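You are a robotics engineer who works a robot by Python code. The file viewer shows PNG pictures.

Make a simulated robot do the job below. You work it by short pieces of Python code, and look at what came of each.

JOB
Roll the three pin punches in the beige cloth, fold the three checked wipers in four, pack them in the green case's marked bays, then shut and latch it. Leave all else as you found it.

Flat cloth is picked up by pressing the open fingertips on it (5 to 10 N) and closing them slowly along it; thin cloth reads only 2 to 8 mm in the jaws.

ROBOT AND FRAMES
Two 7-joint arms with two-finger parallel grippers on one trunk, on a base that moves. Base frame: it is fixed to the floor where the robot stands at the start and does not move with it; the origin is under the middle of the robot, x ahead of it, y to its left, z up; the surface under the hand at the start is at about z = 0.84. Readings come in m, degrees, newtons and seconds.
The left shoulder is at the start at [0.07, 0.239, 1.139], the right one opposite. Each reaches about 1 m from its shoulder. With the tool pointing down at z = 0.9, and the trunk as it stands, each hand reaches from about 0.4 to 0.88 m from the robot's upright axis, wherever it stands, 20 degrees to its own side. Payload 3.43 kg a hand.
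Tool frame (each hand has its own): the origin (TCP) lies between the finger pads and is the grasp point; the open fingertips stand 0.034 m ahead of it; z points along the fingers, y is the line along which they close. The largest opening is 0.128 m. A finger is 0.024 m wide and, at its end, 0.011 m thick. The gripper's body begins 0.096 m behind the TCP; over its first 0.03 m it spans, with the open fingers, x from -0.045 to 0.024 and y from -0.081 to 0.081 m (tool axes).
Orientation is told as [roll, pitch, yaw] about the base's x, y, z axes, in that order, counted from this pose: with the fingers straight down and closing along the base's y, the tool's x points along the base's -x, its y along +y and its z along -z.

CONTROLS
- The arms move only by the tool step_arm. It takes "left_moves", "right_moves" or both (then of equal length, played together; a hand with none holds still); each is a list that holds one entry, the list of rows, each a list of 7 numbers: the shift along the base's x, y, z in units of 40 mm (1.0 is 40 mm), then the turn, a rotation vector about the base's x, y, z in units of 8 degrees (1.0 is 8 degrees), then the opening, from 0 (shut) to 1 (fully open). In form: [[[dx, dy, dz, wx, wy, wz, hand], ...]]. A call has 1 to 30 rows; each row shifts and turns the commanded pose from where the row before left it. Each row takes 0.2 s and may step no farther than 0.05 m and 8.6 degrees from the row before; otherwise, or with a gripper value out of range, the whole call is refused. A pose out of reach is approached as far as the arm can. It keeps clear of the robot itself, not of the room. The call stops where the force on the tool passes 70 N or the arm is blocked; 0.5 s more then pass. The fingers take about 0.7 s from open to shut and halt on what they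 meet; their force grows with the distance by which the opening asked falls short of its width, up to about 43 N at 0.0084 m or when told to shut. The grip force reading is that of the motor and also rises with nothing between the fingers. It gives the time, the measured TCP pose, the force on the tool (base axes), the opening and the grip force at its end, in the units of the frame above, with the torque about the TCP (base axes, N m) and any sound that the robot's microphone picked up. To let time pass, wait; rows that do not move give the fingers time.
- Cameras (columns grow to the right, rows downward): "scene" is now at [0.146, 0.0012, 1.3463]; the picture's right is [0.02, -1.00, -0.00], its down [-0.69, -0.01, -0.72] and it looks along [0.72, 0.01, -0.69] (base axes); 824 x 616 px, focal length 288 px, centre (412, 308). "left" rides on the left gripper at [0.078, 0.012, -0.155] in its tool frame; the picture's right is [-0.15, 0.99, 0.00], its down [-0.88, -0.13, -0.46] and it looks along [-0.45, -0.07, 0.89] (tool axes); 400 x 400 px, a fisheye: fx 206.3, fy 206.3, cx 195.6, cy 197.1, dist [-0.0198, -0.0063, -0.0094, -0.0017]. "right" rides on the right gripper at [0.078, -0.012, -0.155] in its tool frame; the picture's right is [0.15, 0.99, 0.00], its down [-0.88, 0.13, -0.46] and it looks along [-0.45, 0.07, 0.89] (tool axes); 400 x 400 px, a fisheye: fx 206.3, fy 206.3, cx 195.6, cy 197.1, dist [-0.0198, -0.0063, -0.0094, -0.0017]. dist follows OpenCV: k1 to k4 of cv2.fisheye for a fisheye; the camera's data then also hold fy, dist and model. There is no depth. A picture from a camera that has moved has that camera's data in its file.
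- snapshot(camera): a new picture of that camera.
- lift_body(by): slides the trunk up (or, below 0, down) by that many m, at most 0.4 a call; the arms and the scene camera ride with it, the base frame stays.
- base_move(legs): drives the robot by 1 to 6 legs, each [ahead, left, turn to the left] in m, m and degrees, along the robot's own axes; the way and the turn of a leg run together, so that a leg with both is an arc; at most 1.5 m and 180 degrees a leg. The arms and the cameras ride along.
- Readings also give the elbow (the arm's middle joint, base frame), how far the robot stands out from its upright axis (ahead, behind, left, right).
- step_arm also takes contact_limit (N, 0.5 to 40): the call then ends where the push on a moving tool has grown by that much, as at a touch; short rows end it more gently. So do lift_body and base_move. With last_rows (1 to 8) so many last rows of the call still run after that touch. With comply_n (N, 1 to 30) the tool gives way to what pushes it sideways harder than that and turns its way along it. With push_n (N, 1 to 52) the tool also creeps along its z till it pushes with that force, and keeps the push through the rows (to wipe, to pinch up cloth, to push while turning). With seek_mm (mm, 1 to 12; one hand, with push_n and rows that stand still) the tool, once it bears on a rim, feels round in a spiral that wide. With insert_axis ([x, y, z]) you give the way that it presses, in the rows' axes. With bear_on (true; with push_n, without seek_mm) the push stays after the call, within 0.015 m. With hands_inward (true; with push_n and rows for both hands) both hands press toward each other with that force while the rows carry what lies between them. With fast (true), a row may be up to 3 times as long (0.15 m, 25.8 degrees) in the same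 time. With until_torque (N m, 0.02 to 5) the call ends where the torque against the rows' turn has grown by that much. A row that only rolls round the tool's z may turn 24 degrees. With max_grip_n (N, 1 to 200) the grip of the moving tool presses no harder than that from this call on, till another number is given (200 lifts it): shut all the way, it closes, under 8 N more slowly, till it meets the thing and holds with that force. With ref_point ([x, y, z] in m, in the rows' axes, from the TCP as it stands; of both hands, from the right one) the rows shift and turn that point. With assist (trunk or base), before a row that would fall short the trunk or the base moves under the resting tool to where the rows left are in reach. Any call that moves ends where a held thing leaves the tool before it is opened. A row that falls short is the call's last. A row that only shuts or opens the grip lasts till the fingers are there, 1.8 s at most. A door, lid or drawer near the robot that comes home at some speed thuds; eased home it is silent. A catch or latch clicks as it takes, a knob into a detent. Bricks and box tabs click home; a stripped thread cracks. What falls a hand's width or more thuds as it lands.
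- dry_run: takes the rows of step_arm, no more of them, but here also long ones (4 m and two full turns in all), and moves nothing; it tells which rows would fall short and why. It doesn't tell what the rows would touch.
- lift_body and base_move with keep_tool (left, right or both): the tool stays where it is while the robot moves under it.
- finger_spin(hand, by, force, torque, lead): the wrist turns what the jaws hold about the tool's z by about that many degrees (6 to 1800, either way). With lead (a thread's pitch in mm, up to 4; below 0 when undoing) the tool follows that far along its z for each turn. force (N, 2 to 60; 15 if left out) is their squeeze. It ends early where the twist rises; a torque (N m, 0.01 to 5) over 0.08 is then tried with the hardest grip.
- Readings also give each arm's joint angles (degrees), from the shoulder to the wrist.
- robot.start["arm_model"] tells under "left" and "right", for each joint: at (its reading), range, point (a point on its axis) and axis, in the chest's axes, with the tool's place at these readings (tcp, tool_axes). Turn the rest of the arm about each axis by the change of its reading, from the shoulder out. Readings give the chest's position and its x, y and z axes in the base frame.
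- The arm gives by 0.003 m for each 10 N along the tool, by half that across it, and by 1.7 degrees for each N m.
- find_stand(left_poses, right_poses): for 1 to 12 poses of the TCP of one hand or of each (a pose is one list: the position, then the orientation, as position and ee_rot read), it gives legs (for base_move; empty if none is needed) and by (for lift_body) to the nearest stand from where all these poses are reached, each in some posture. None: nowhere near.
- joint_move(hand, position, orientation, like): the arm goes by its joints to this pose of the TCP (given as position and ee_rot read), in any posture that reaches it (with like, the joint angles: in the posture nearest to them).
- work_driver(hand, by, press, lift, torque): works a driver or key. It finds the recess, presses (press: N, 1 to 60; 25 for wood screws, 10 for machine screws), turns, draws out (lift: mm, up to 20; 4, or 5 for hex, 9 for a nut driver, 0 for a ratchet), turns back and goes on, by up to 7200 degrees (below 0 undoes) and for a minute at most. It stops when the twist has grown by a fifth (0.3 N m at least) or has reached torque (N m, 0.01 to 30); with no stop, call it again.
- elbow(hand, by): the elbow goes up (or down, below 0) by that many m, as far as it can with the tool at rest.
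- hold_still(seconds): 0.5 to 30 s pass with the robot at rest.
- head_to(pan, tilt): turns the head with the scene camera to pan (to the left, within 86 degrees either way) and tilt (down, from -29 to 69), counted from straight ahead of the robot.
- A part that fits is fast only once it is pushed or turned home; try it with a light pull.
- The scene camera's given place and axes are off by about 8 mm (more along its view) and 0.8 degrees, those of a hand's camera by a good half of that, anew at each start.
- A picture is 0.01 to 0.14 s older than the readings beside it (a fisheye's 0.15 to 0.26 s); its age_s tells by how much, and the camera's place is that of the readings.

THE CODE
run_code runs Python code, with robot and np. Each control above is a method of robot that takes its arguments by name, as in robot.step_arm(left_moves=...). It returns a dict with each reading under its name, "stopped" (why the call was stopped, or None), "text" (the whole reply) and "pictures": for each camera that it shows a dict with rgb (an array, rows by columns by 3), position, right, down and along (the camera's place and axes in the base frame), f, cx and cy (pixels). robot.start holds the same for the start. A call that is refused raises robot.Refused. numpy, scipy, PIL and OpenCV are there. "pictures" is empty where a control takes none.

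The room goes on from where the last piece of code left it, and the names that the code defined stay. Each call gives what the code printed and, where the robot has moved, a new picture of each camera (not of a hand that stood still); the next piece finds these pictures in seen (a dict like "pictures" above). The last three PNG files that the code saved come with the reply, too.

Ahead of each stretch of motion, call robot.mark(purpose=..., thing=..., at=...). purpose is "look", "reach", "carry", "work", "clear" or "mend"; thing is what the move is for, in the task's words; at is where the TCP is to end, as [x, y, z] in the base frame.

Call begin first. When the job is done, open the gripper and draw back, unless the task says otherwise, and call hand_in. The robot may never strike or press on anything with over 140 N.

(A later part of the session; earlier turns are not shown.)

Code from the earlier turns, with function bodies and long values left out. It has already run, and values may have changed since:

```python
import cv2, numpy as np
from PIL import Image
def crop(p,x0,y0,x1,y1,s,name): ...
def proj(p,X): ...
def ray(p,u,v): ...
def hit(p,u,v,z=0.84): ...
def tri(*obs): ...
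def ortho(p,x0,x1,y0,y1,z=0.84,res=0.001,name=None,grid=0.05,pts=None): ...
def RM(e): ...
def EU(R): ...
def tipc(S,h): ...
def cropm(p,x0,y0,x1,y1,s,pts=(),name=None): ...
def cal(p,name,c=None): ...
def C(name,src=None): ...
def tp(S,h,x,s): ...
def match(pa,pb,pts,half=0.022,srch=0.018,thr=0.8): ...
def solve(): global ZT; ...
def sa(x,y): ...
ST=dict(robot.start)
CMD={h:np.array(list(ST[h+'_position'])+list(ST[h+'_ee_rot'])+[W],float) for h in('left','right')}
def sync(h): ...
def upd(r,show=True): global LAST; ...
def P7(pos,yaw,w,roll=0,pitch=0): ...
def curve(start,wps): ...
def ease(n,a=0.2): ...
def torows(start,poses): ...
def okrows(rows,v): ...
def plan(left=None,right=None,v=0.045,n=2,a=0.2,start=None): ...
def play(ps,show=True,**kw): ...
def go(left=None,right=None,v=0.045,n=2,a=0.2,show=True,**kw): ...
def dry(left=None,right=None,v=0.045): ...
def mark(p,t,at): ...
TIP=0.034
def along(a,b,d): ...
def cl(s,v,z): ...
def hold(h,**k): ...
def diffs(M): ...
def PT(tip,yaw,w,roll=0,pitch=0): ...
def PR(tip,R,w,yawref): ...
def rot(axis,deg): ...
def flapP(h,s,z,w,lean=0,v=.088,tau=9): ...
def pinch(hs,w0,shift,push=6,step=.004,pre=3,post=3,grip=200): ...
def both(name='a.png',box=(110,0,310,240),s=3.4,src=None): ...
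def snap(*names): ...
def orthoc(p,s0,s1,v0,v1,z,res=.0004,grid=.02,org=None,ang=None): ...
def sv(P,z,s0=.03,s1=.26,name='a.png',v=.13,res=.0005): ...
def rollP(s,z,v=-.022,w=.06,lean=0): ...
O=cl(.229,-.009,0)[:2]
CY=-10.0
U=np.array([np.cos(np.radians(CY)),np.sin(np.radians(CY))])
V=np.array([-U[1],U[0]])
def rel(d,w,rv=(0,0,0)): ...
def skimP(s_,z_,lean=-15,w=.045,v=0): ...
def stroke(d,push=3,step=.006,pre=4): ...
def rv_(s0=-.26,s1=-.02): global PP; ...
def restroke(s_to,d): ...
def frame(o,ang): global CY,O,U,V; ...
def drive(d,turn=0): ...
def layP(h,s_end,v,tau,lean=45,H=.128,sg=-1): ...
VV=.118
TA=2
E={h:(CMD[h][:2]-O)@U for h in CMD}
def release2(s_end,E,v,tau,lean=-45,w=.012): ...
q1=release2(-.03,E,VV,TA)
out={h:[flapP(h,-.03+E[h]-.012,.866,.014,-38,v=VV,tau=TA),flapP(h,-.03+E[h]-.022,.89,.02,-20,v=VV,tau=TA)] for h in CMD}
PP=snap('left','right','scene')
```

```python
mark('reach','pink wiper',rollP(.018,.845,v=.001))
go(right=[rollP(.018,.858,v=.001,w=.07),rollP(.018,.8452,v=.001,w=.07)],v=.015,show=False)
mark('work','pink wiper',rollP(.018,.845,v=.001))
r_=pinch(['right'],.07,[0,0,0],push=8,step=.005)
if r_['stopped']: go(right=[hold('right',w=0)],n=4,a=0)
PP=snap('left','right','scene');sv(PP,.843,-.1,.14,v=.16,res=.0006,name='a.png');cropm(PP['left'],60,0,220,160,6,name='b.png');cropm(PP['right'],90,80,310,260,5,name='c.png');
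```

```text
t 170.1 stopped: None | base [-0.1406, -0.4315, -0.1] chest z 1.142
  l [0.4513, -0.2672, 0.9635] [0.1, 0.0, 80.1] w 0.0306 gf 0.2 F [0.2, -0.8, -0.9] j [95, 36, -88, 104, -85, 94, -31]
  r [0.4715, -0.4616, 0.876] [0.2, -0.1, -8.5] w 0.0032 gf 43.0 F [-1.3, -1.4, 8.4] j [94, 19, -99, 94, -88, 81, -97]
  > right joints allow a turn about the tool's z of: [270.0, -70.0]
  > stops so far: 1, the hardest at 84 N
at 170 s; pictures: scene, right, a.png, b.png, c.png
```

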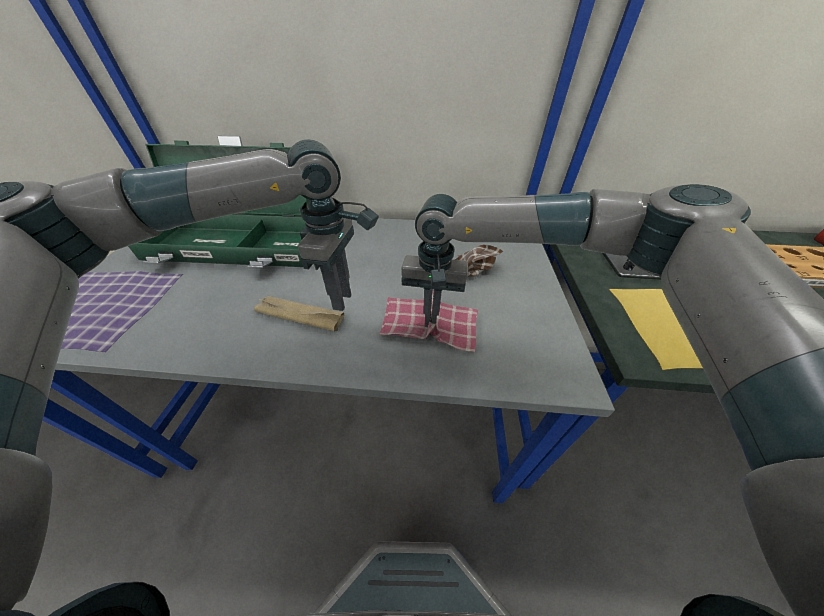

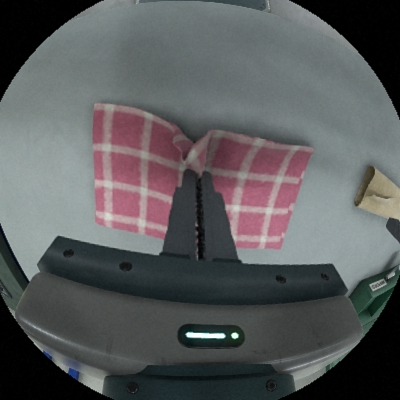

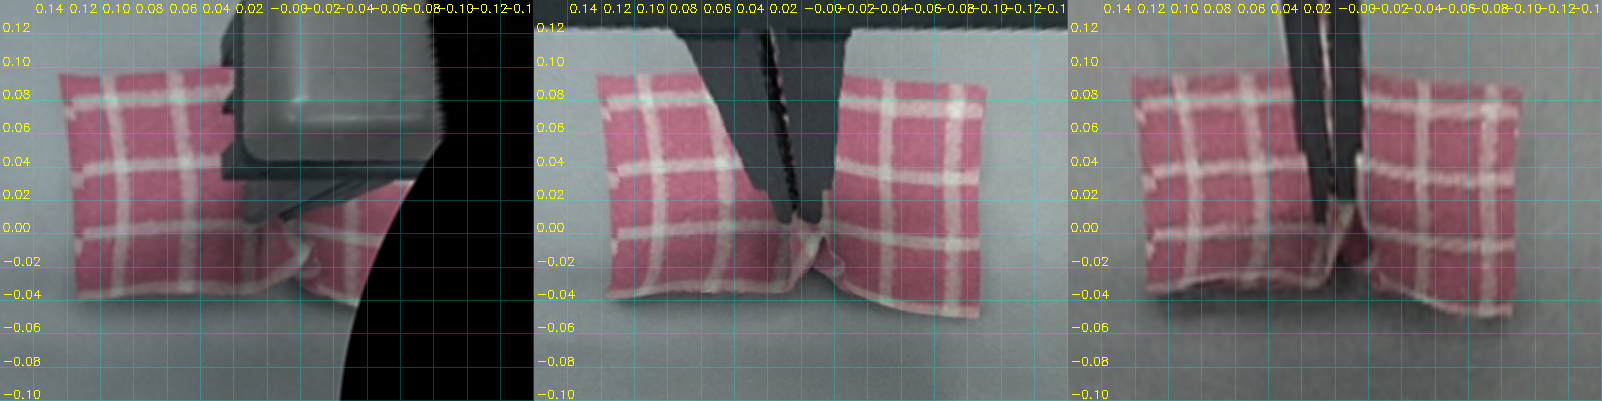

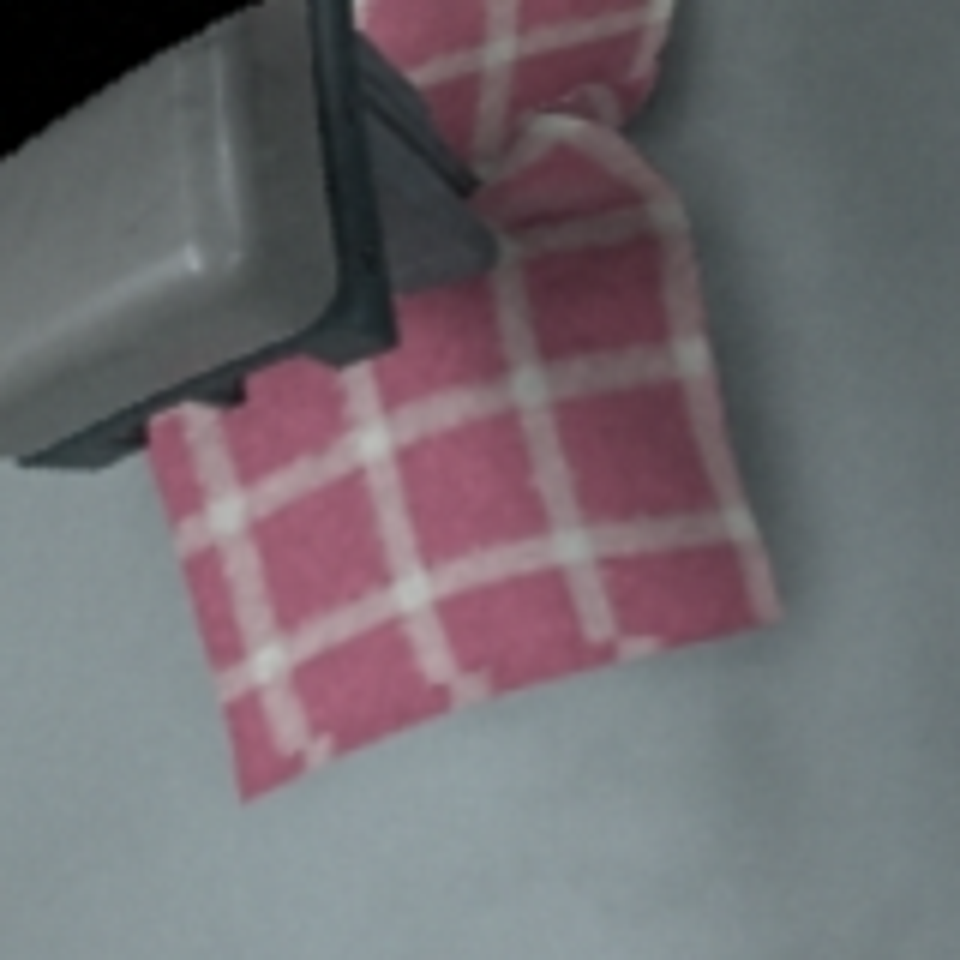

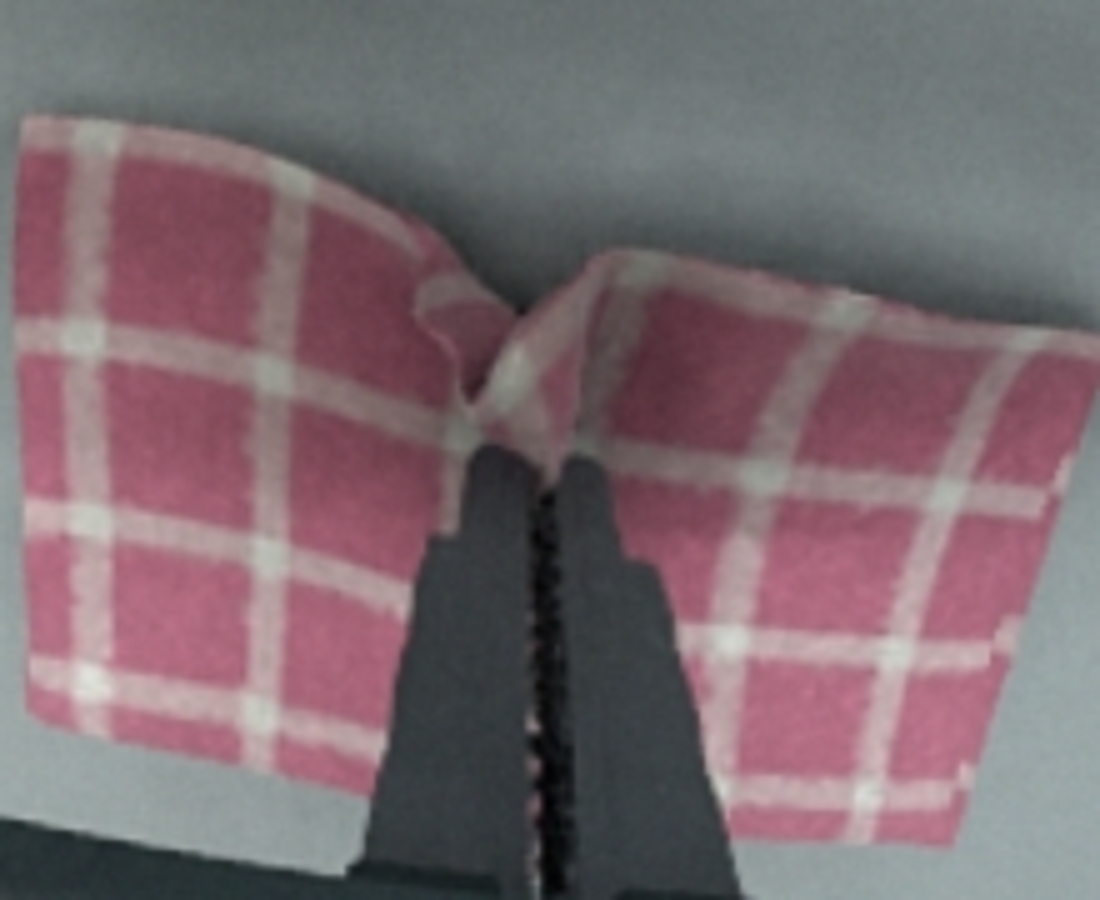

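```python
def sideP(s_,v_,z_,w=0,lean=0,yaw=None):
    yaw=CY if yaw is None else yaw
    return PR(cl(s_,v_,z_),rot(U,lean)@RM([0,0,yaw]),w,yaw)
mark('work','pink wiper',sideP(.0,.17,.975))
r_=go(right=[sideP(.018,.002,.90),sideP(.015,.03,.975),sideP(.005,.11,.99),sideP(0,.18,.978)],left=[P7([.43,-.15,.99],78,.03),P7([.42,-.0,1.0],75,.03)],v=.025)
PP=snap('left','right','scene');cropm(PP['scene'],310,230,450,350,7,name='a.png');cropm(PP['right'],110,80,290,260,5,name='b.png');
```

```text
t 174.0 stopped: None | base [-0.1406, -0.4315, -0.1] chest z 1.1416
  l [0.42, 0.0004, 0.9984] [0.1, 0.2, 75.3] w 0.0306 gf 0.0 F [0.4, -0.6, 0.0] j [99, 65, -87, 103, -84, 100, -65]
  r [0.4798, -0.281, 1.0079] [-0.1, 0.2, -8.5] w 0.0032 gf 43.1 F [-0.1, -0.8, -0.4] j [102, -6, -93, 67, -77, 91, -99]
  > left joints allow a turn about the tool's z of: [100.0, -240.0]
  > right joints allow a turn about the tool's z of: [290.0, -70.0]
  > stops so far: 1, the hardest at 84 N
  ! right off by [-0.0003  0.0005 -0.0041] 0.2
at 174 s; pictures: scene, right, left, a.png, b.png
```

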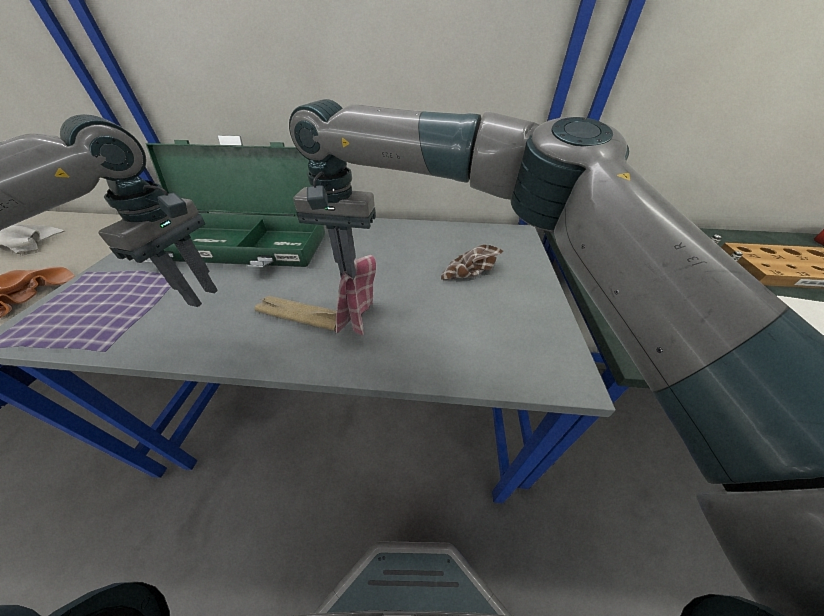

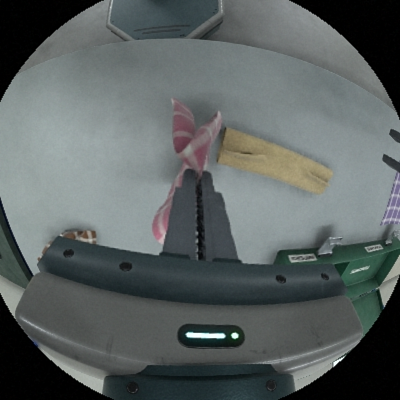

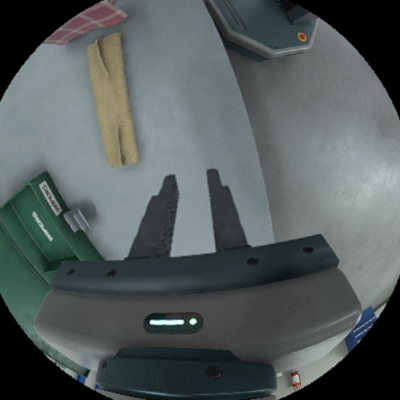

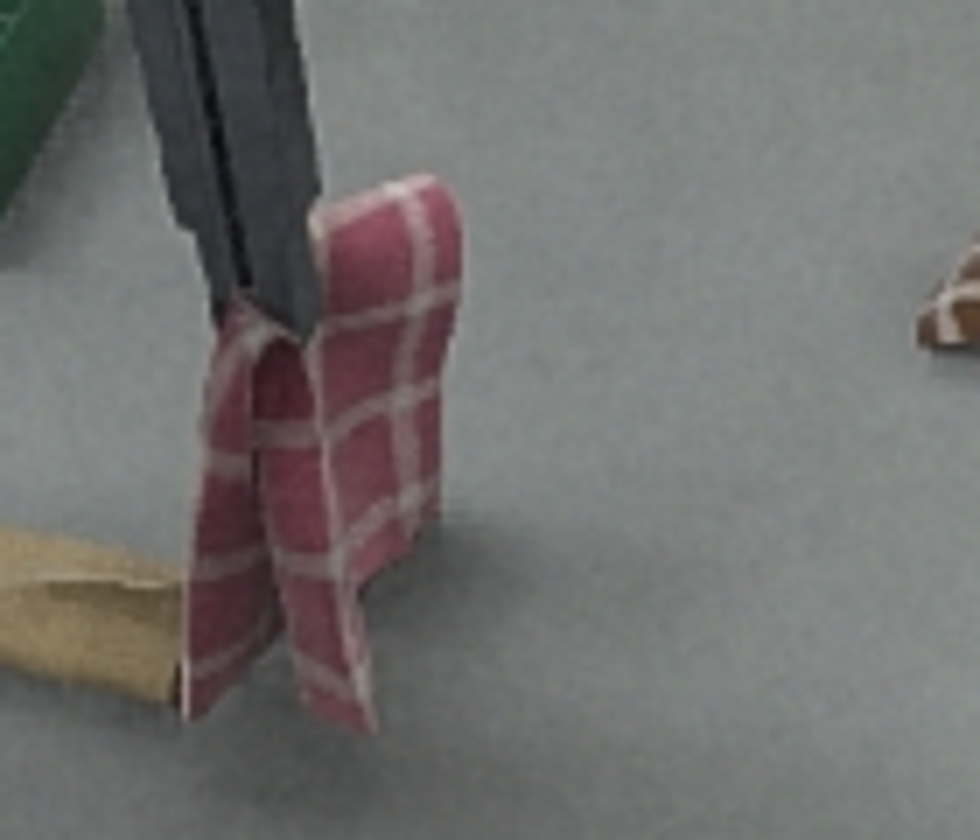

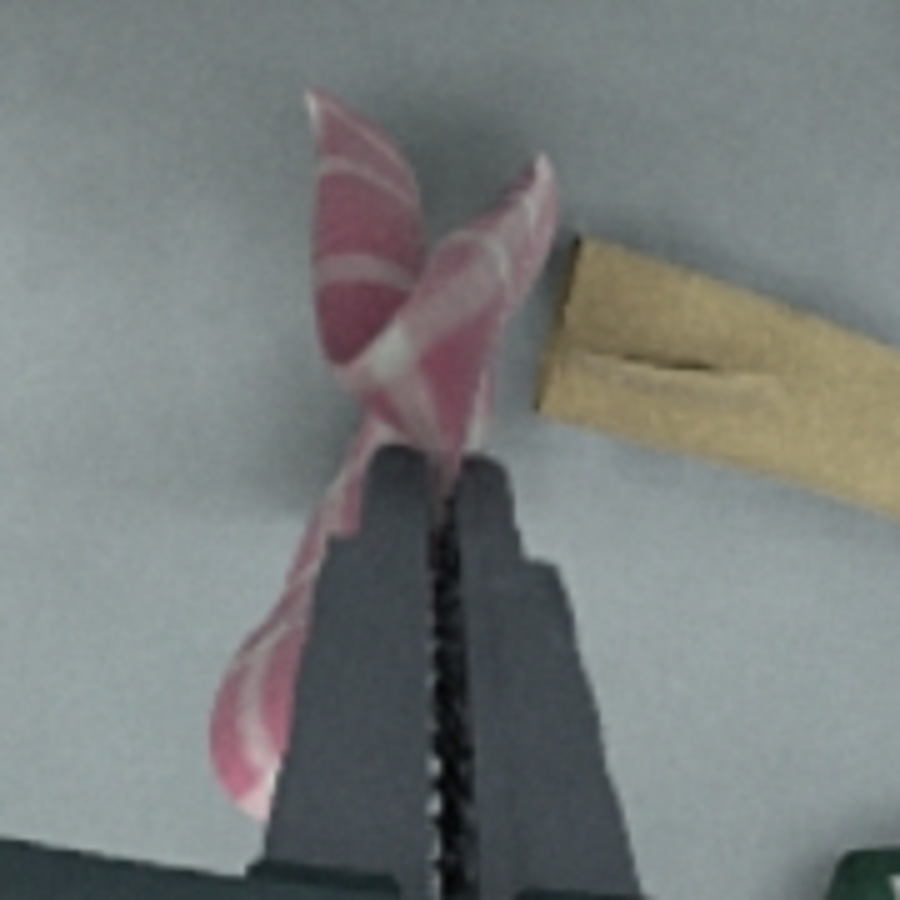

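```python
mark('work','pink wiper',sideP(0,.02,.853,0,45))
r_=go(right=[sideP(0,v_,.841+h_,0,l_) for v_,h_,l_ in[(.155,.112,3),(.122,.09,12),(.072,.052,28),(.038,.024,40),(.02,.012,45)]],v=.016)
PP=snap('left','right','scene');cropm(PP['scene'],340,260,480,380,7,name='a.png');cropm(PP['right'],130,70,330,270,5,name='b.png');
```

```text
t 178.3 stopped: None | base [-0.1406, -0.4315, -0.1] chest z 1.1422
  l [0.4198, 0.0002, 0.9985] [0.1, 0.2, 75.3] w 0.0306 gf 0.0 F [0.2, -1.2, 0.1] j [99, 65, -87, 103, -84, 100, -66]
  r [0.4526, -0.4634, 0.8742] [45.2, -0.1, -8.3] w 0.0032 gf 43.1 F [-3.1, 0.7, -1.7] j [75, 41, -85, 108, -88, 46, -111]
  > right joints allow a turn about the tool's z of: [360.0, -60.0]
  > stops so far: 1, the hardest at 84 N
at 178 s; pictures: scene, right, a.png, b.png
```

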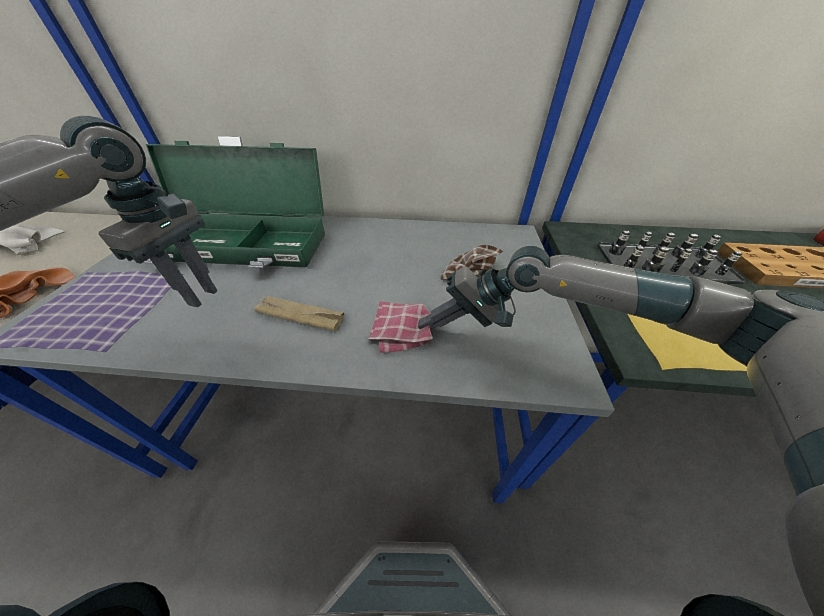

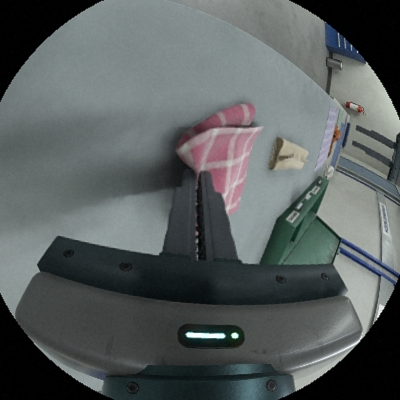

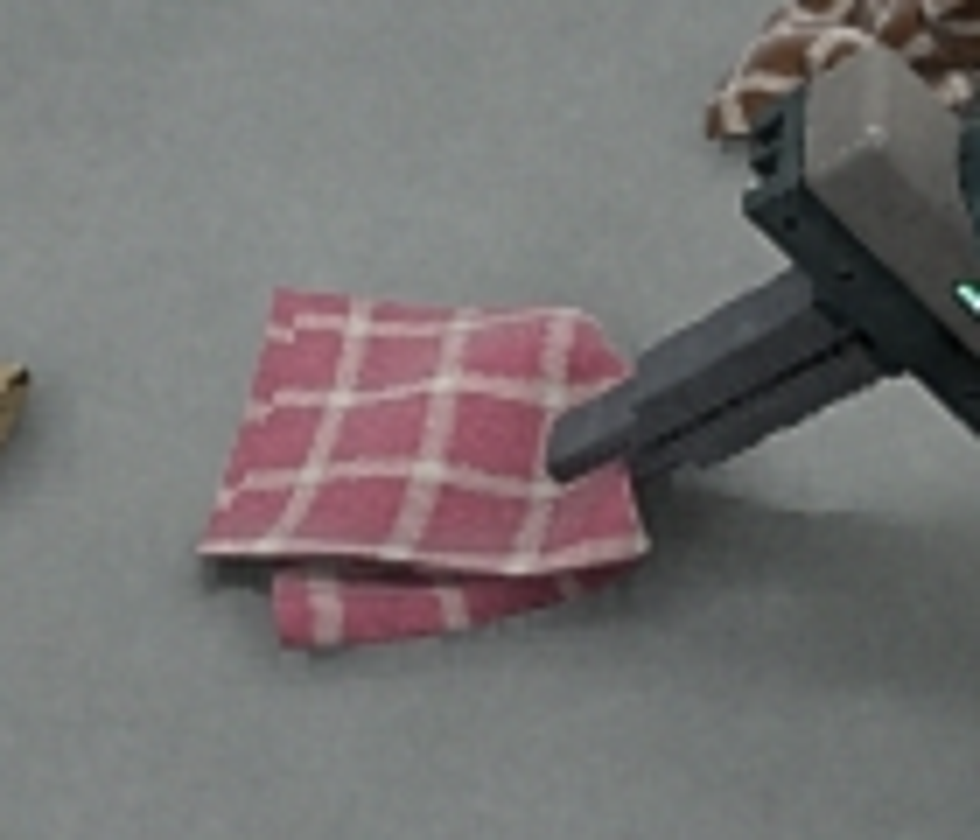

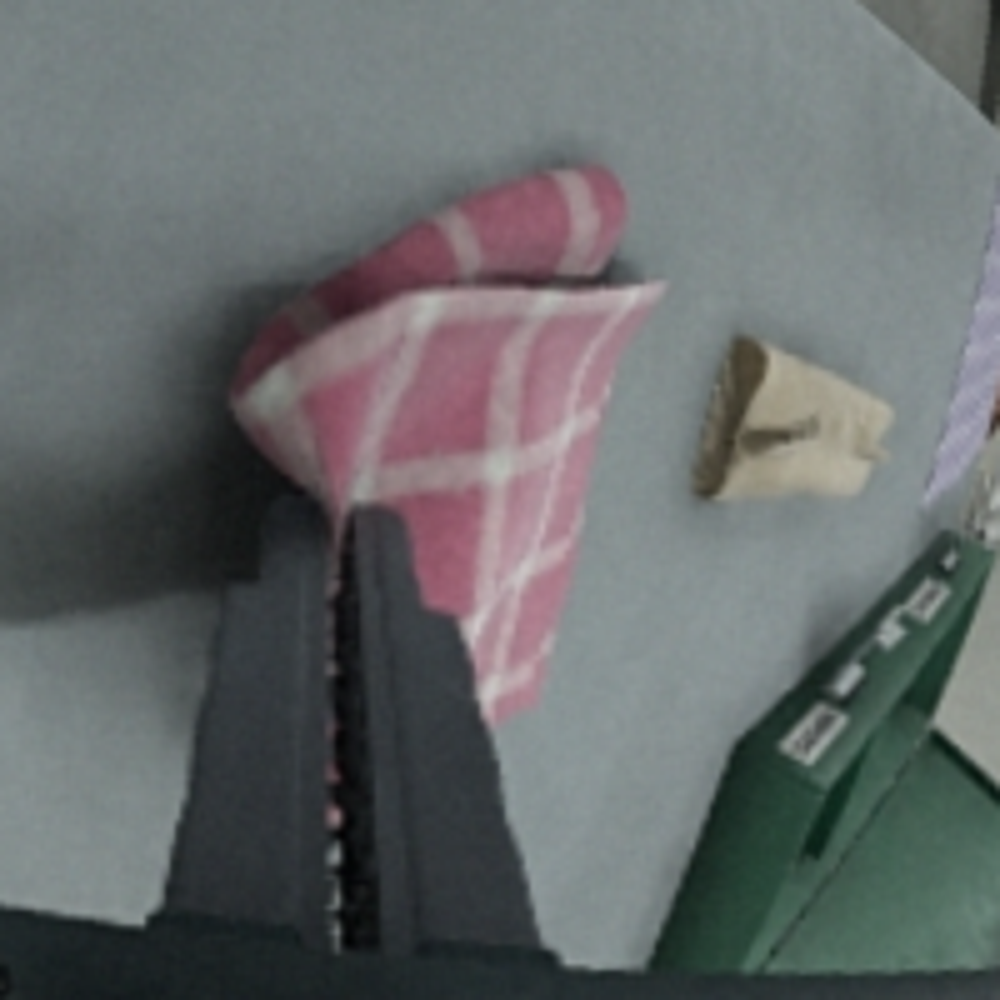

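```python
ims=[]
for n in('scene','right'):
    q=C(n,PP);q2=dict(q)
    Rz=rot([0,0,1],-CY);q2['position']=Rz@(q['position']-np.array([*O,0]))
    for k in('right','down','along'): q2[k]=Rz@q[k]
    ims.append(ortho(q2,-.13,.12,-.04,.18,.847,.0004,grid=.02))
Image.fromarray(np.hstack(ims)).save('a.png')
sc,rc=C('scene',PP),C('right',PP)
def loc(X): return np.round([(X[:2]-O)@U,(X[:2]-O)@V,X[2]-.84],4)
def S_(x,y): return (sc,340+x/7-.5,260+y/7-.5)
def R_(x,y): return (rc,130+x/5-.5,70+y/5-.5)
for n,a,b in[('top near-left corner',(199,550),(665,283)),('ridge near end',(648,545),(232,402)),('bottom bulge',(282,642),(600,168)),('top mid spine',(520,570),(420,300)),('far-left',(277,289),(540,700))]:
    X,e=tri(S_(*a),R_(*b));print(n,loc(X),np.round(e,4))
```

```text
top near-left corner [-0.06    0.1315  0.0124] [0.0003 0.0003]
ridge near end [-0.0339 -0.0106  0.0112] [0.0013 0.0013]
bottom bulge [-0.0858  0.0983  0.0052] [0.0002 0.0002]
top mid spine [-0.0525  0.0284  0.0143] [0.0004 0.0004]
far-left [0.0766 0.1411 0.0016] [0. 0.]
at 178 s; pictures: a.png
```

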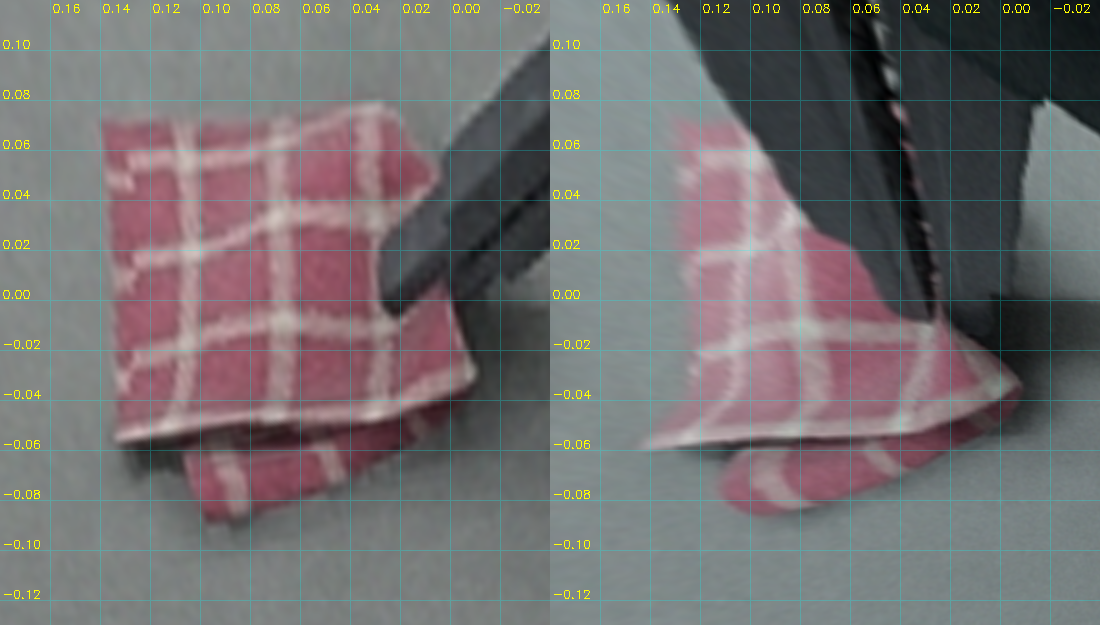

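```python
mark('clear','pink wiper',sideP(0,-.01,.92))
def openup(h,w):
    q=CMD[h].copy();R=RM(q[3:6]);up=R[:,1]*np.sign(R[2,1]);q[:3]+=up*w/2;q[6]=w;return q
go(right=[openup('right',.014)],n=3,a=0,show=False)
r_=go(right=[sideP(0,.0,.872,.02,40),sideP(.01,-.015,.895,.03,22),sideP(.04,0,.915,.04,0)],v=.02)
def svr(P,s0,s1,v0,v1,z,res=.0004,name='a.png'):
    Image.fromarray(np.hstack([orthoc(C(n,P),s0,s1,v0,v1,z,res) for n in P])).save(name)
PP=snap('right','scene');svr(PP,-.13,.12,-.04,.18,.847);cropm(PP['right'],170,60,330,250,5,name='b.png');
```

```text
! right off by [-0.0007  0.0005 -0.0043] 0.4
t 181.3 stopped: None | base [-0.1406, -0.4315, -0.1] chest z 1.1429
  l [0.4199, 0.0009, 0.9983] [0.1, 0.2, 75.3] w 0.0306 gf 0.1 F [0.5, -0.4, -0.3] j [99, 65, -87, 103, -84, 100, -66]
  r [0.4923, -0.4653, 0.9455] [-0.2, 0.1, -8.4] w 0.0389 gf 0.0 F [-0.2, -0.1, -0.6] j [98, 18, -96, 89, -82, 87, -101]
  > right joints allow a turn about the tool's z of: [280.0, -70.0]
  > stops so far: 1, the hardest at 84 N
  ! right off by [-0.0008  0.0001 -0.0035] 0.2
at 181 s; pictures: scene, right, a.png, b.png
```

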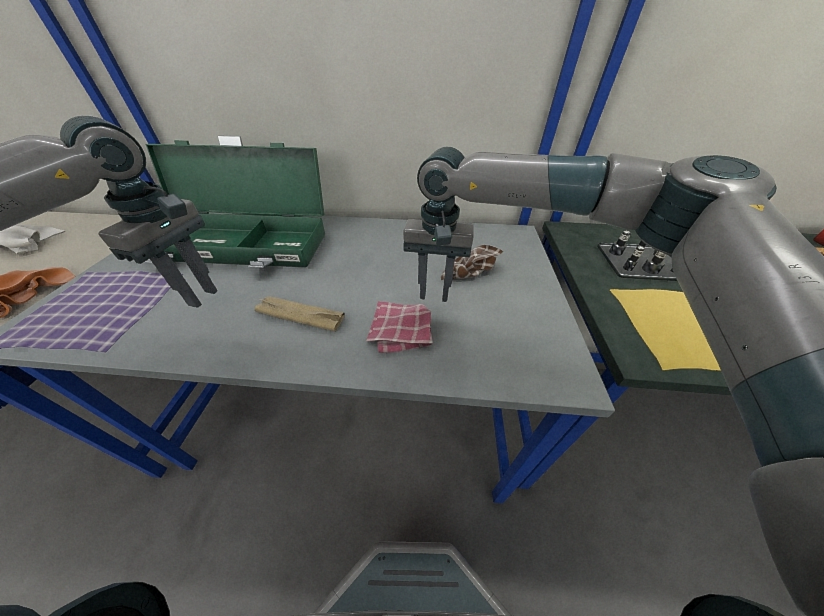

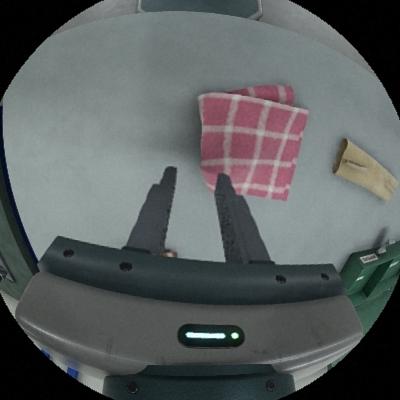

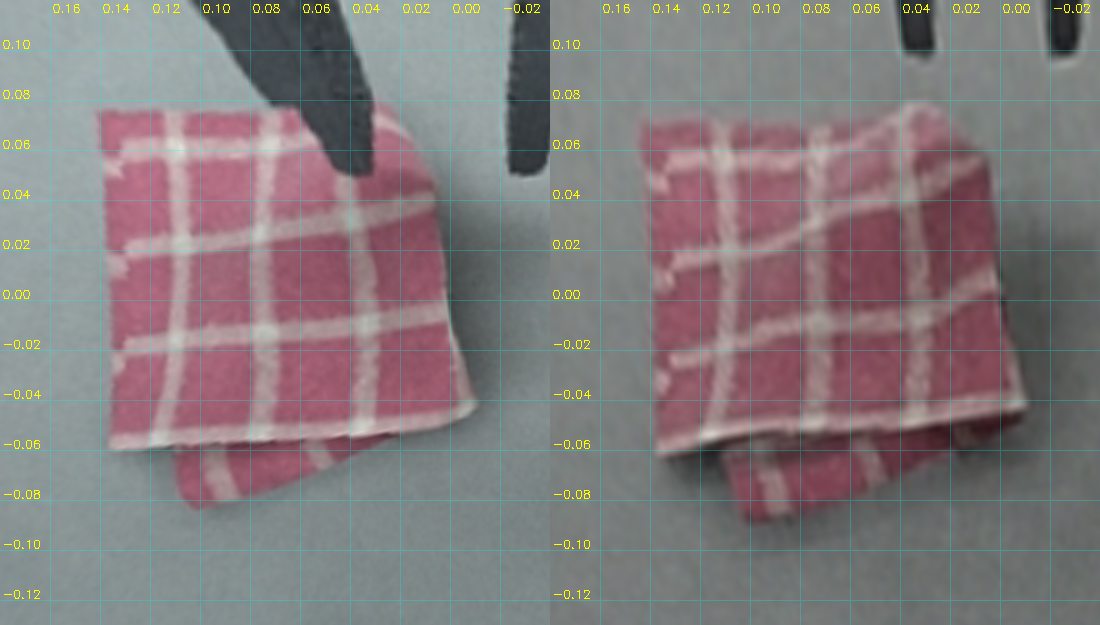

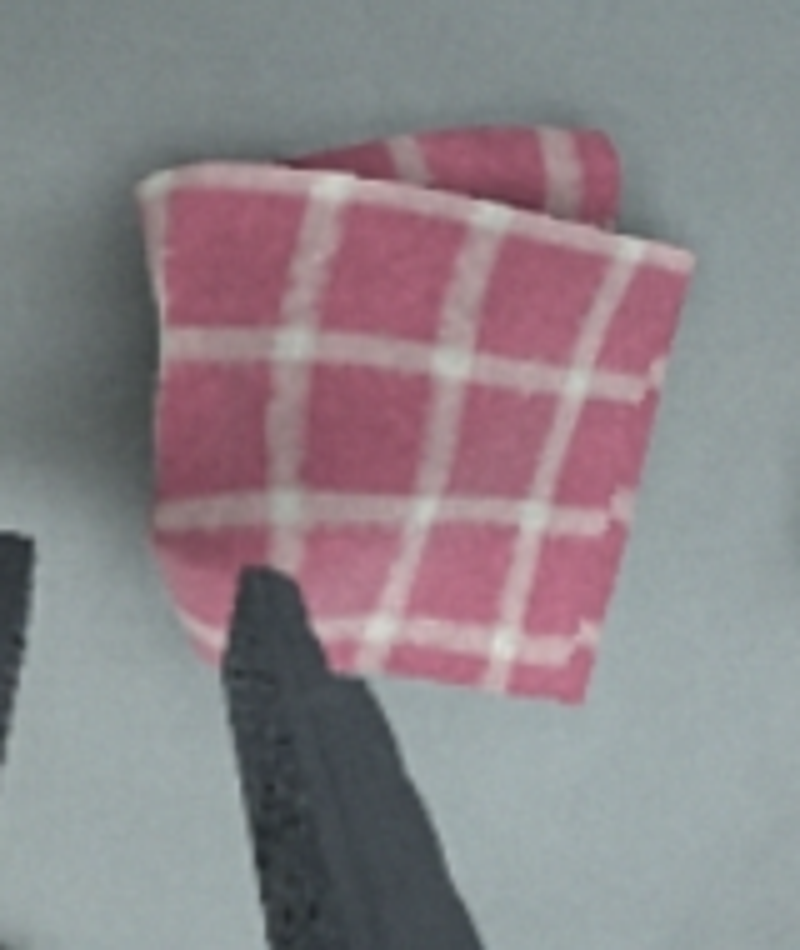

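```python
Rp=rot(U,-38)@RM([0,0,CY+90]);print(Rp[:,2],Rp[:,0])
def pinP(z_): return PR(cl(-.085,.096,z_)+Rp[:,0]*.012,Rp,0,CY+90)
def topP(a,z_,w=.07):
    piv=np.array([.07,0.]);c=np.array([-.008,.075])-piv;t=np.radians(a)
    c=piv+np.array([[np.cos(t),-np.sin(t)],[np.sin(t),np.cos(t)]])@c
    return PR(cl(c[0],c[1],z_),RM([0,0,CY+a]),w,CY)
print([np.round([(topP(a,.85)[:2]-O)@U,(topP(a,.85)[:2]-O)@V],4) for a in(0,12)])
wl=[PR(cl(-.09,.16,.90),rot(U,-28)@RM([0,0,CY+90]),.005,CY+90),pinP(.862),pinP(.844)]
wr=[topP(0,.90),topP(0,.868),topP(0,.853)]
d=dry(left=wl+[pinP(.8435)],right=wr+[topP(12,.846)])
```

```text
[-0.09100056 -0.60889897 -0.78801075] [-0.11647541 -0.77935514  0.61566148]
[array([-0.008,  0.075]), array([-0.0219,  0.0571])]
every row is in reach
at 181 s; pictures: scene
```

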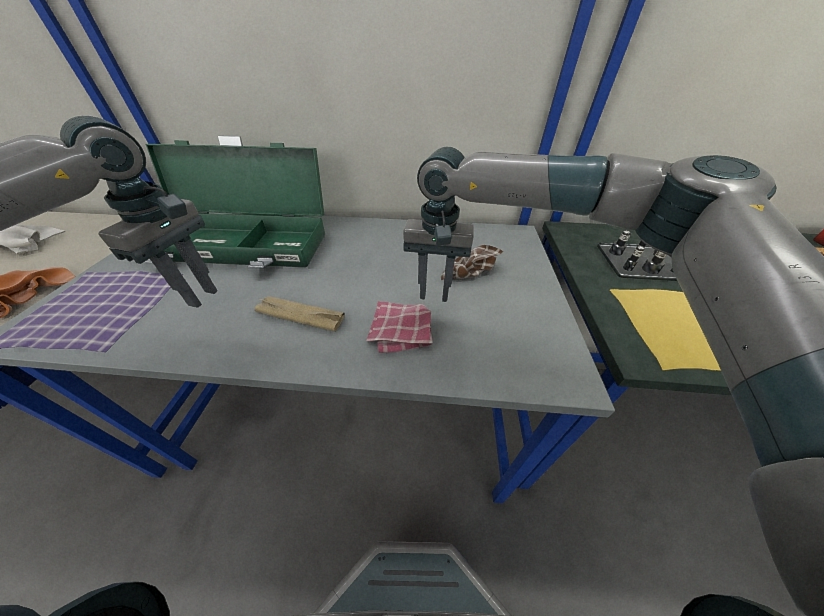

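```python
mark('mend','pink wiper',topP(12,.846))
go(left=wl,right=[topP(0,.89),topP(0,.862),topP(0,.847)],v=.03,show=False)
upd(robot.step_arm(left_moves=[[rel([0,0],0)]*5],push_n=5,bear_on=True));sync('left')
zc=CMD['right'][2]-TIP
ps=[topP(a,zc) for a in np.linspace(1.5,12,8)]
rows=[rel([0,0],.07)]*4+torows(CMD['right'],ps)
upd(robot.step_arm(right_moves=[rows],push_n=2));CMD['right'][5]=CY+12;sync('right')
PP=snap('right','left','scene');svr(PP,-.13,.12,-.04,.18,.847,res=.0005);cropm(PP['right'],100,70,320,260,5,name='b.png');
```

```text
t 186.6 stopped: None | base [-0.1406, -0.4315, -0.1] chest z 1.1411
  l [0.385, -0.3426, 0.8761] [0.1, 38.2, 81.3] w 0.0 gf 33.2 F [0.6, 1.6, 4.0] j [76, 46, -84, 113, -78, 59, -38]
  r [0.4563, -0.3836, 0.8787] [-0.1, -0.1, -8.5] w 0.0698 gf 0.1 F [0.0, -0.5, 4.3] j [93, 9, -99, 89, -87, 82, -92]
  > left joints allow a turn about the tool's z of: [130.0, -260.0]
  > stops so far: 1, the hardest at 84 N
t 189.5 stopped: None | base [-0.1406, -0.4315, -0.1] chest z 1.1411
  l [0.3851, -0.3428, 0.8761] [0.2, 38.3, 81.3] w 0.0 gf 33.4 F [0.1, 1.2, 5.2] j [76, 46, -84, 113, -78, 59, -38]
  r [0.4391, -0.3987, 0.8791] [-0.2, 0.0, 3.5] w 0.0698 gf 0.1 F [0.3, 0.6, 1.9] j [94, 12, -98, 94, -87, 82, -102]
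  > right joints allow a turn about the tool's z of: [270.0, -70.0]
  > stops so far: 1, the hardest at 84 N
at 190 s; pictures: scene, right, left, a.png, b.png
```

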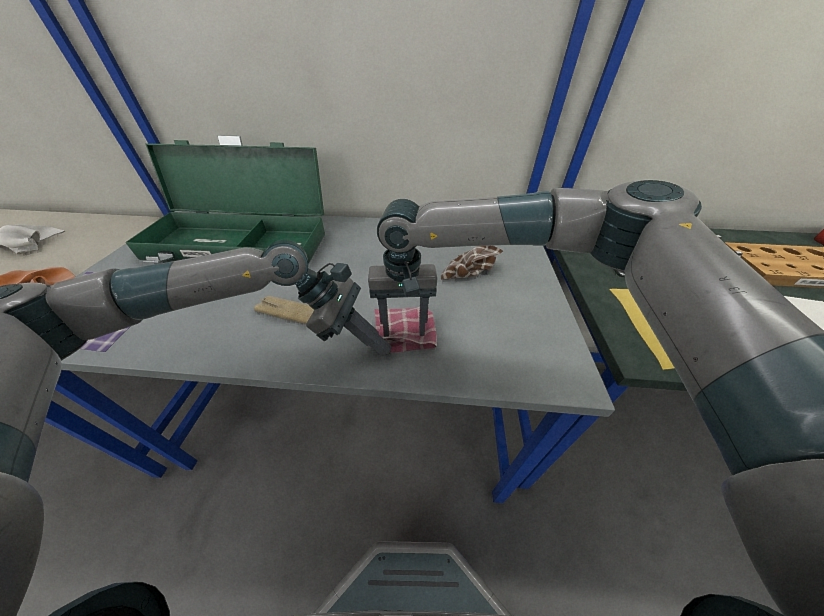

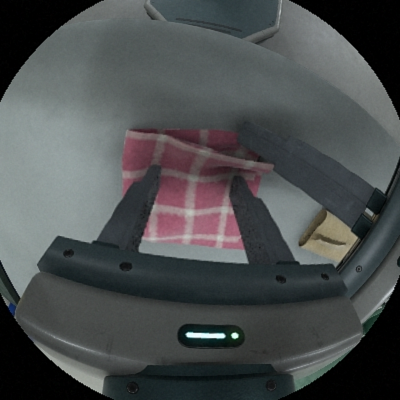

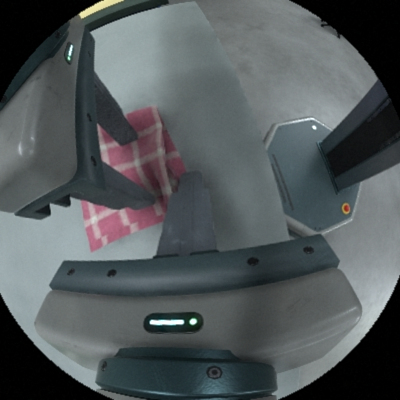

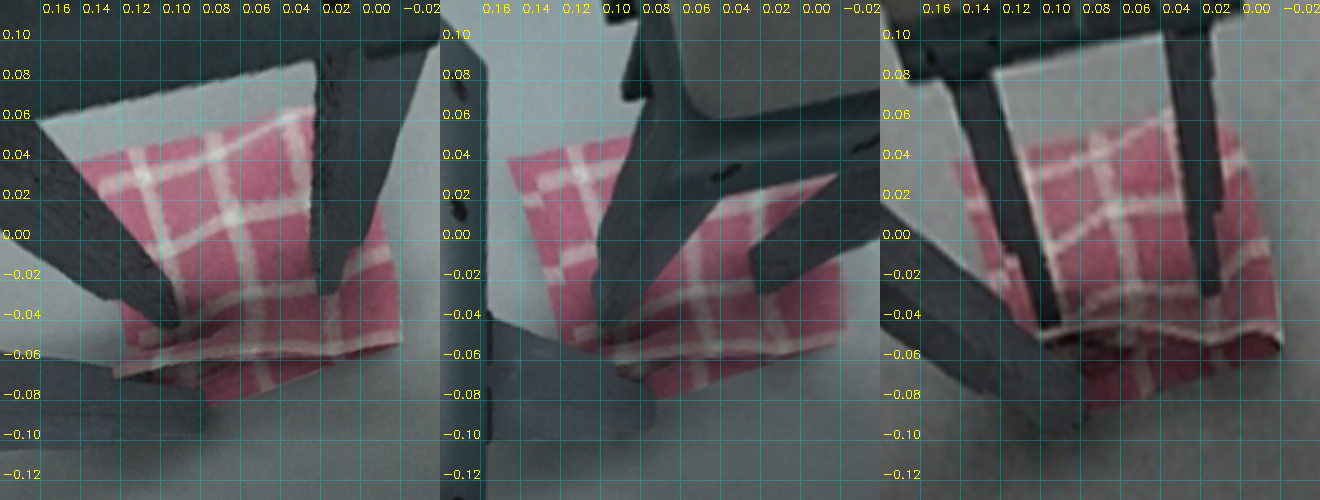

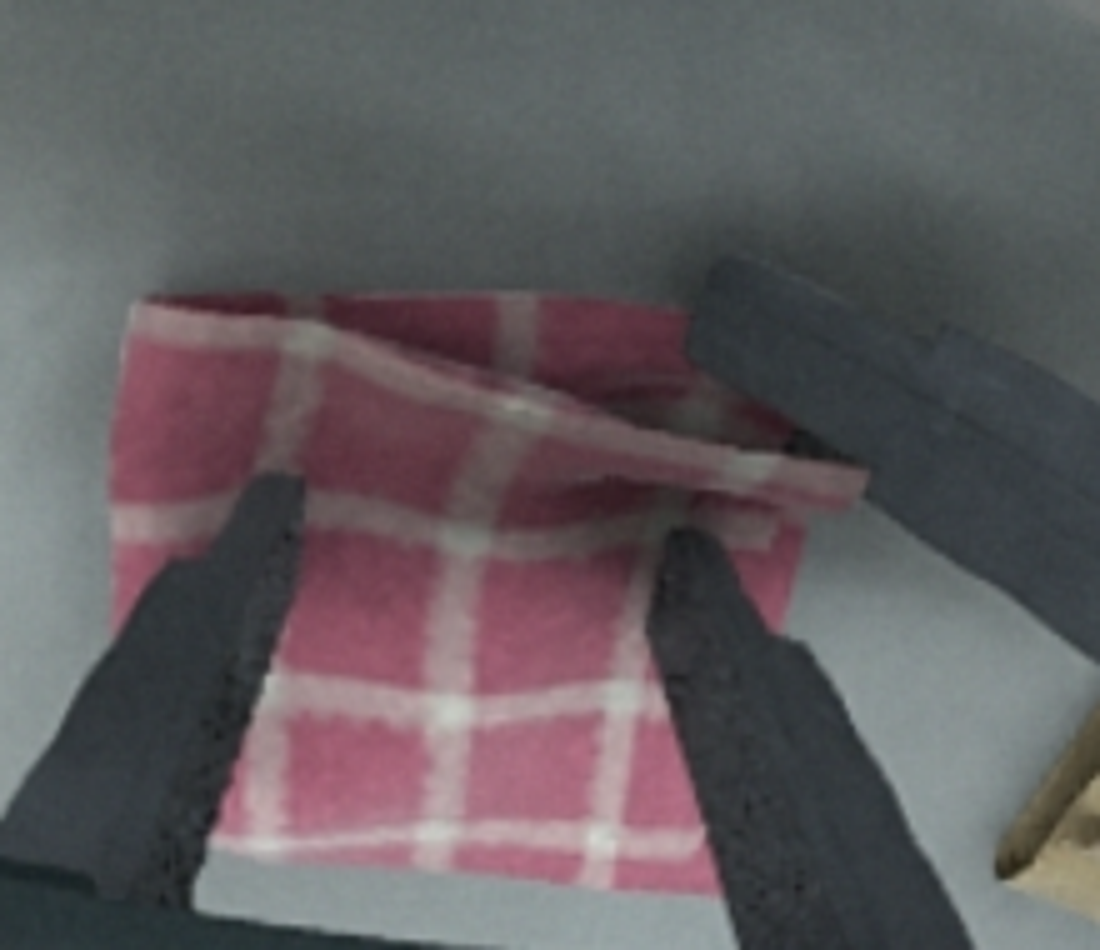

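```python
mark('mend','pink wiper',cl(.05,.11,.91))
r_=go(right=[hold('right',dz=.02),PR(cl(.045,.075,.895),RM([0,0,CY+8]),.05,CY)],v=.02)
PP=snap('right','left','scene');svr(PP,-.13,.12,-.04,.18,.847,res=.0005);cropm(PP['right'],110,40,310,240,5,name='b.png');cropm(PP['left'],50,80,250,280,5,name='c.png');
```

```text
t 191.6 stopped: None | base [-0.1406, -0.4315, -0.1] chest z 1.1411
  l [0.3851, -0.3428, 0.8761] [0.2, 38.3, 81.3] w 0.0 gf 33.7 F [-0.1, 1.7, 5.5] j [76, 46, -84, 113, -78, 59, -38]
  r [0.5094, -0.3927, 0.9284] [0.1, 0.2, -0.3] w 0.0497 gf 0.0 F [-0.6, 0.0, -0.2] j [96, 8, -96, 78, -83, 87, -110]
  > right joints allow a turn about the tool's z of: [300.0, -60.0]
  > stops so far: 1, the hardest at 84 N
at 192 s; pictures: scene, right, a.png, b.png, c.png
```

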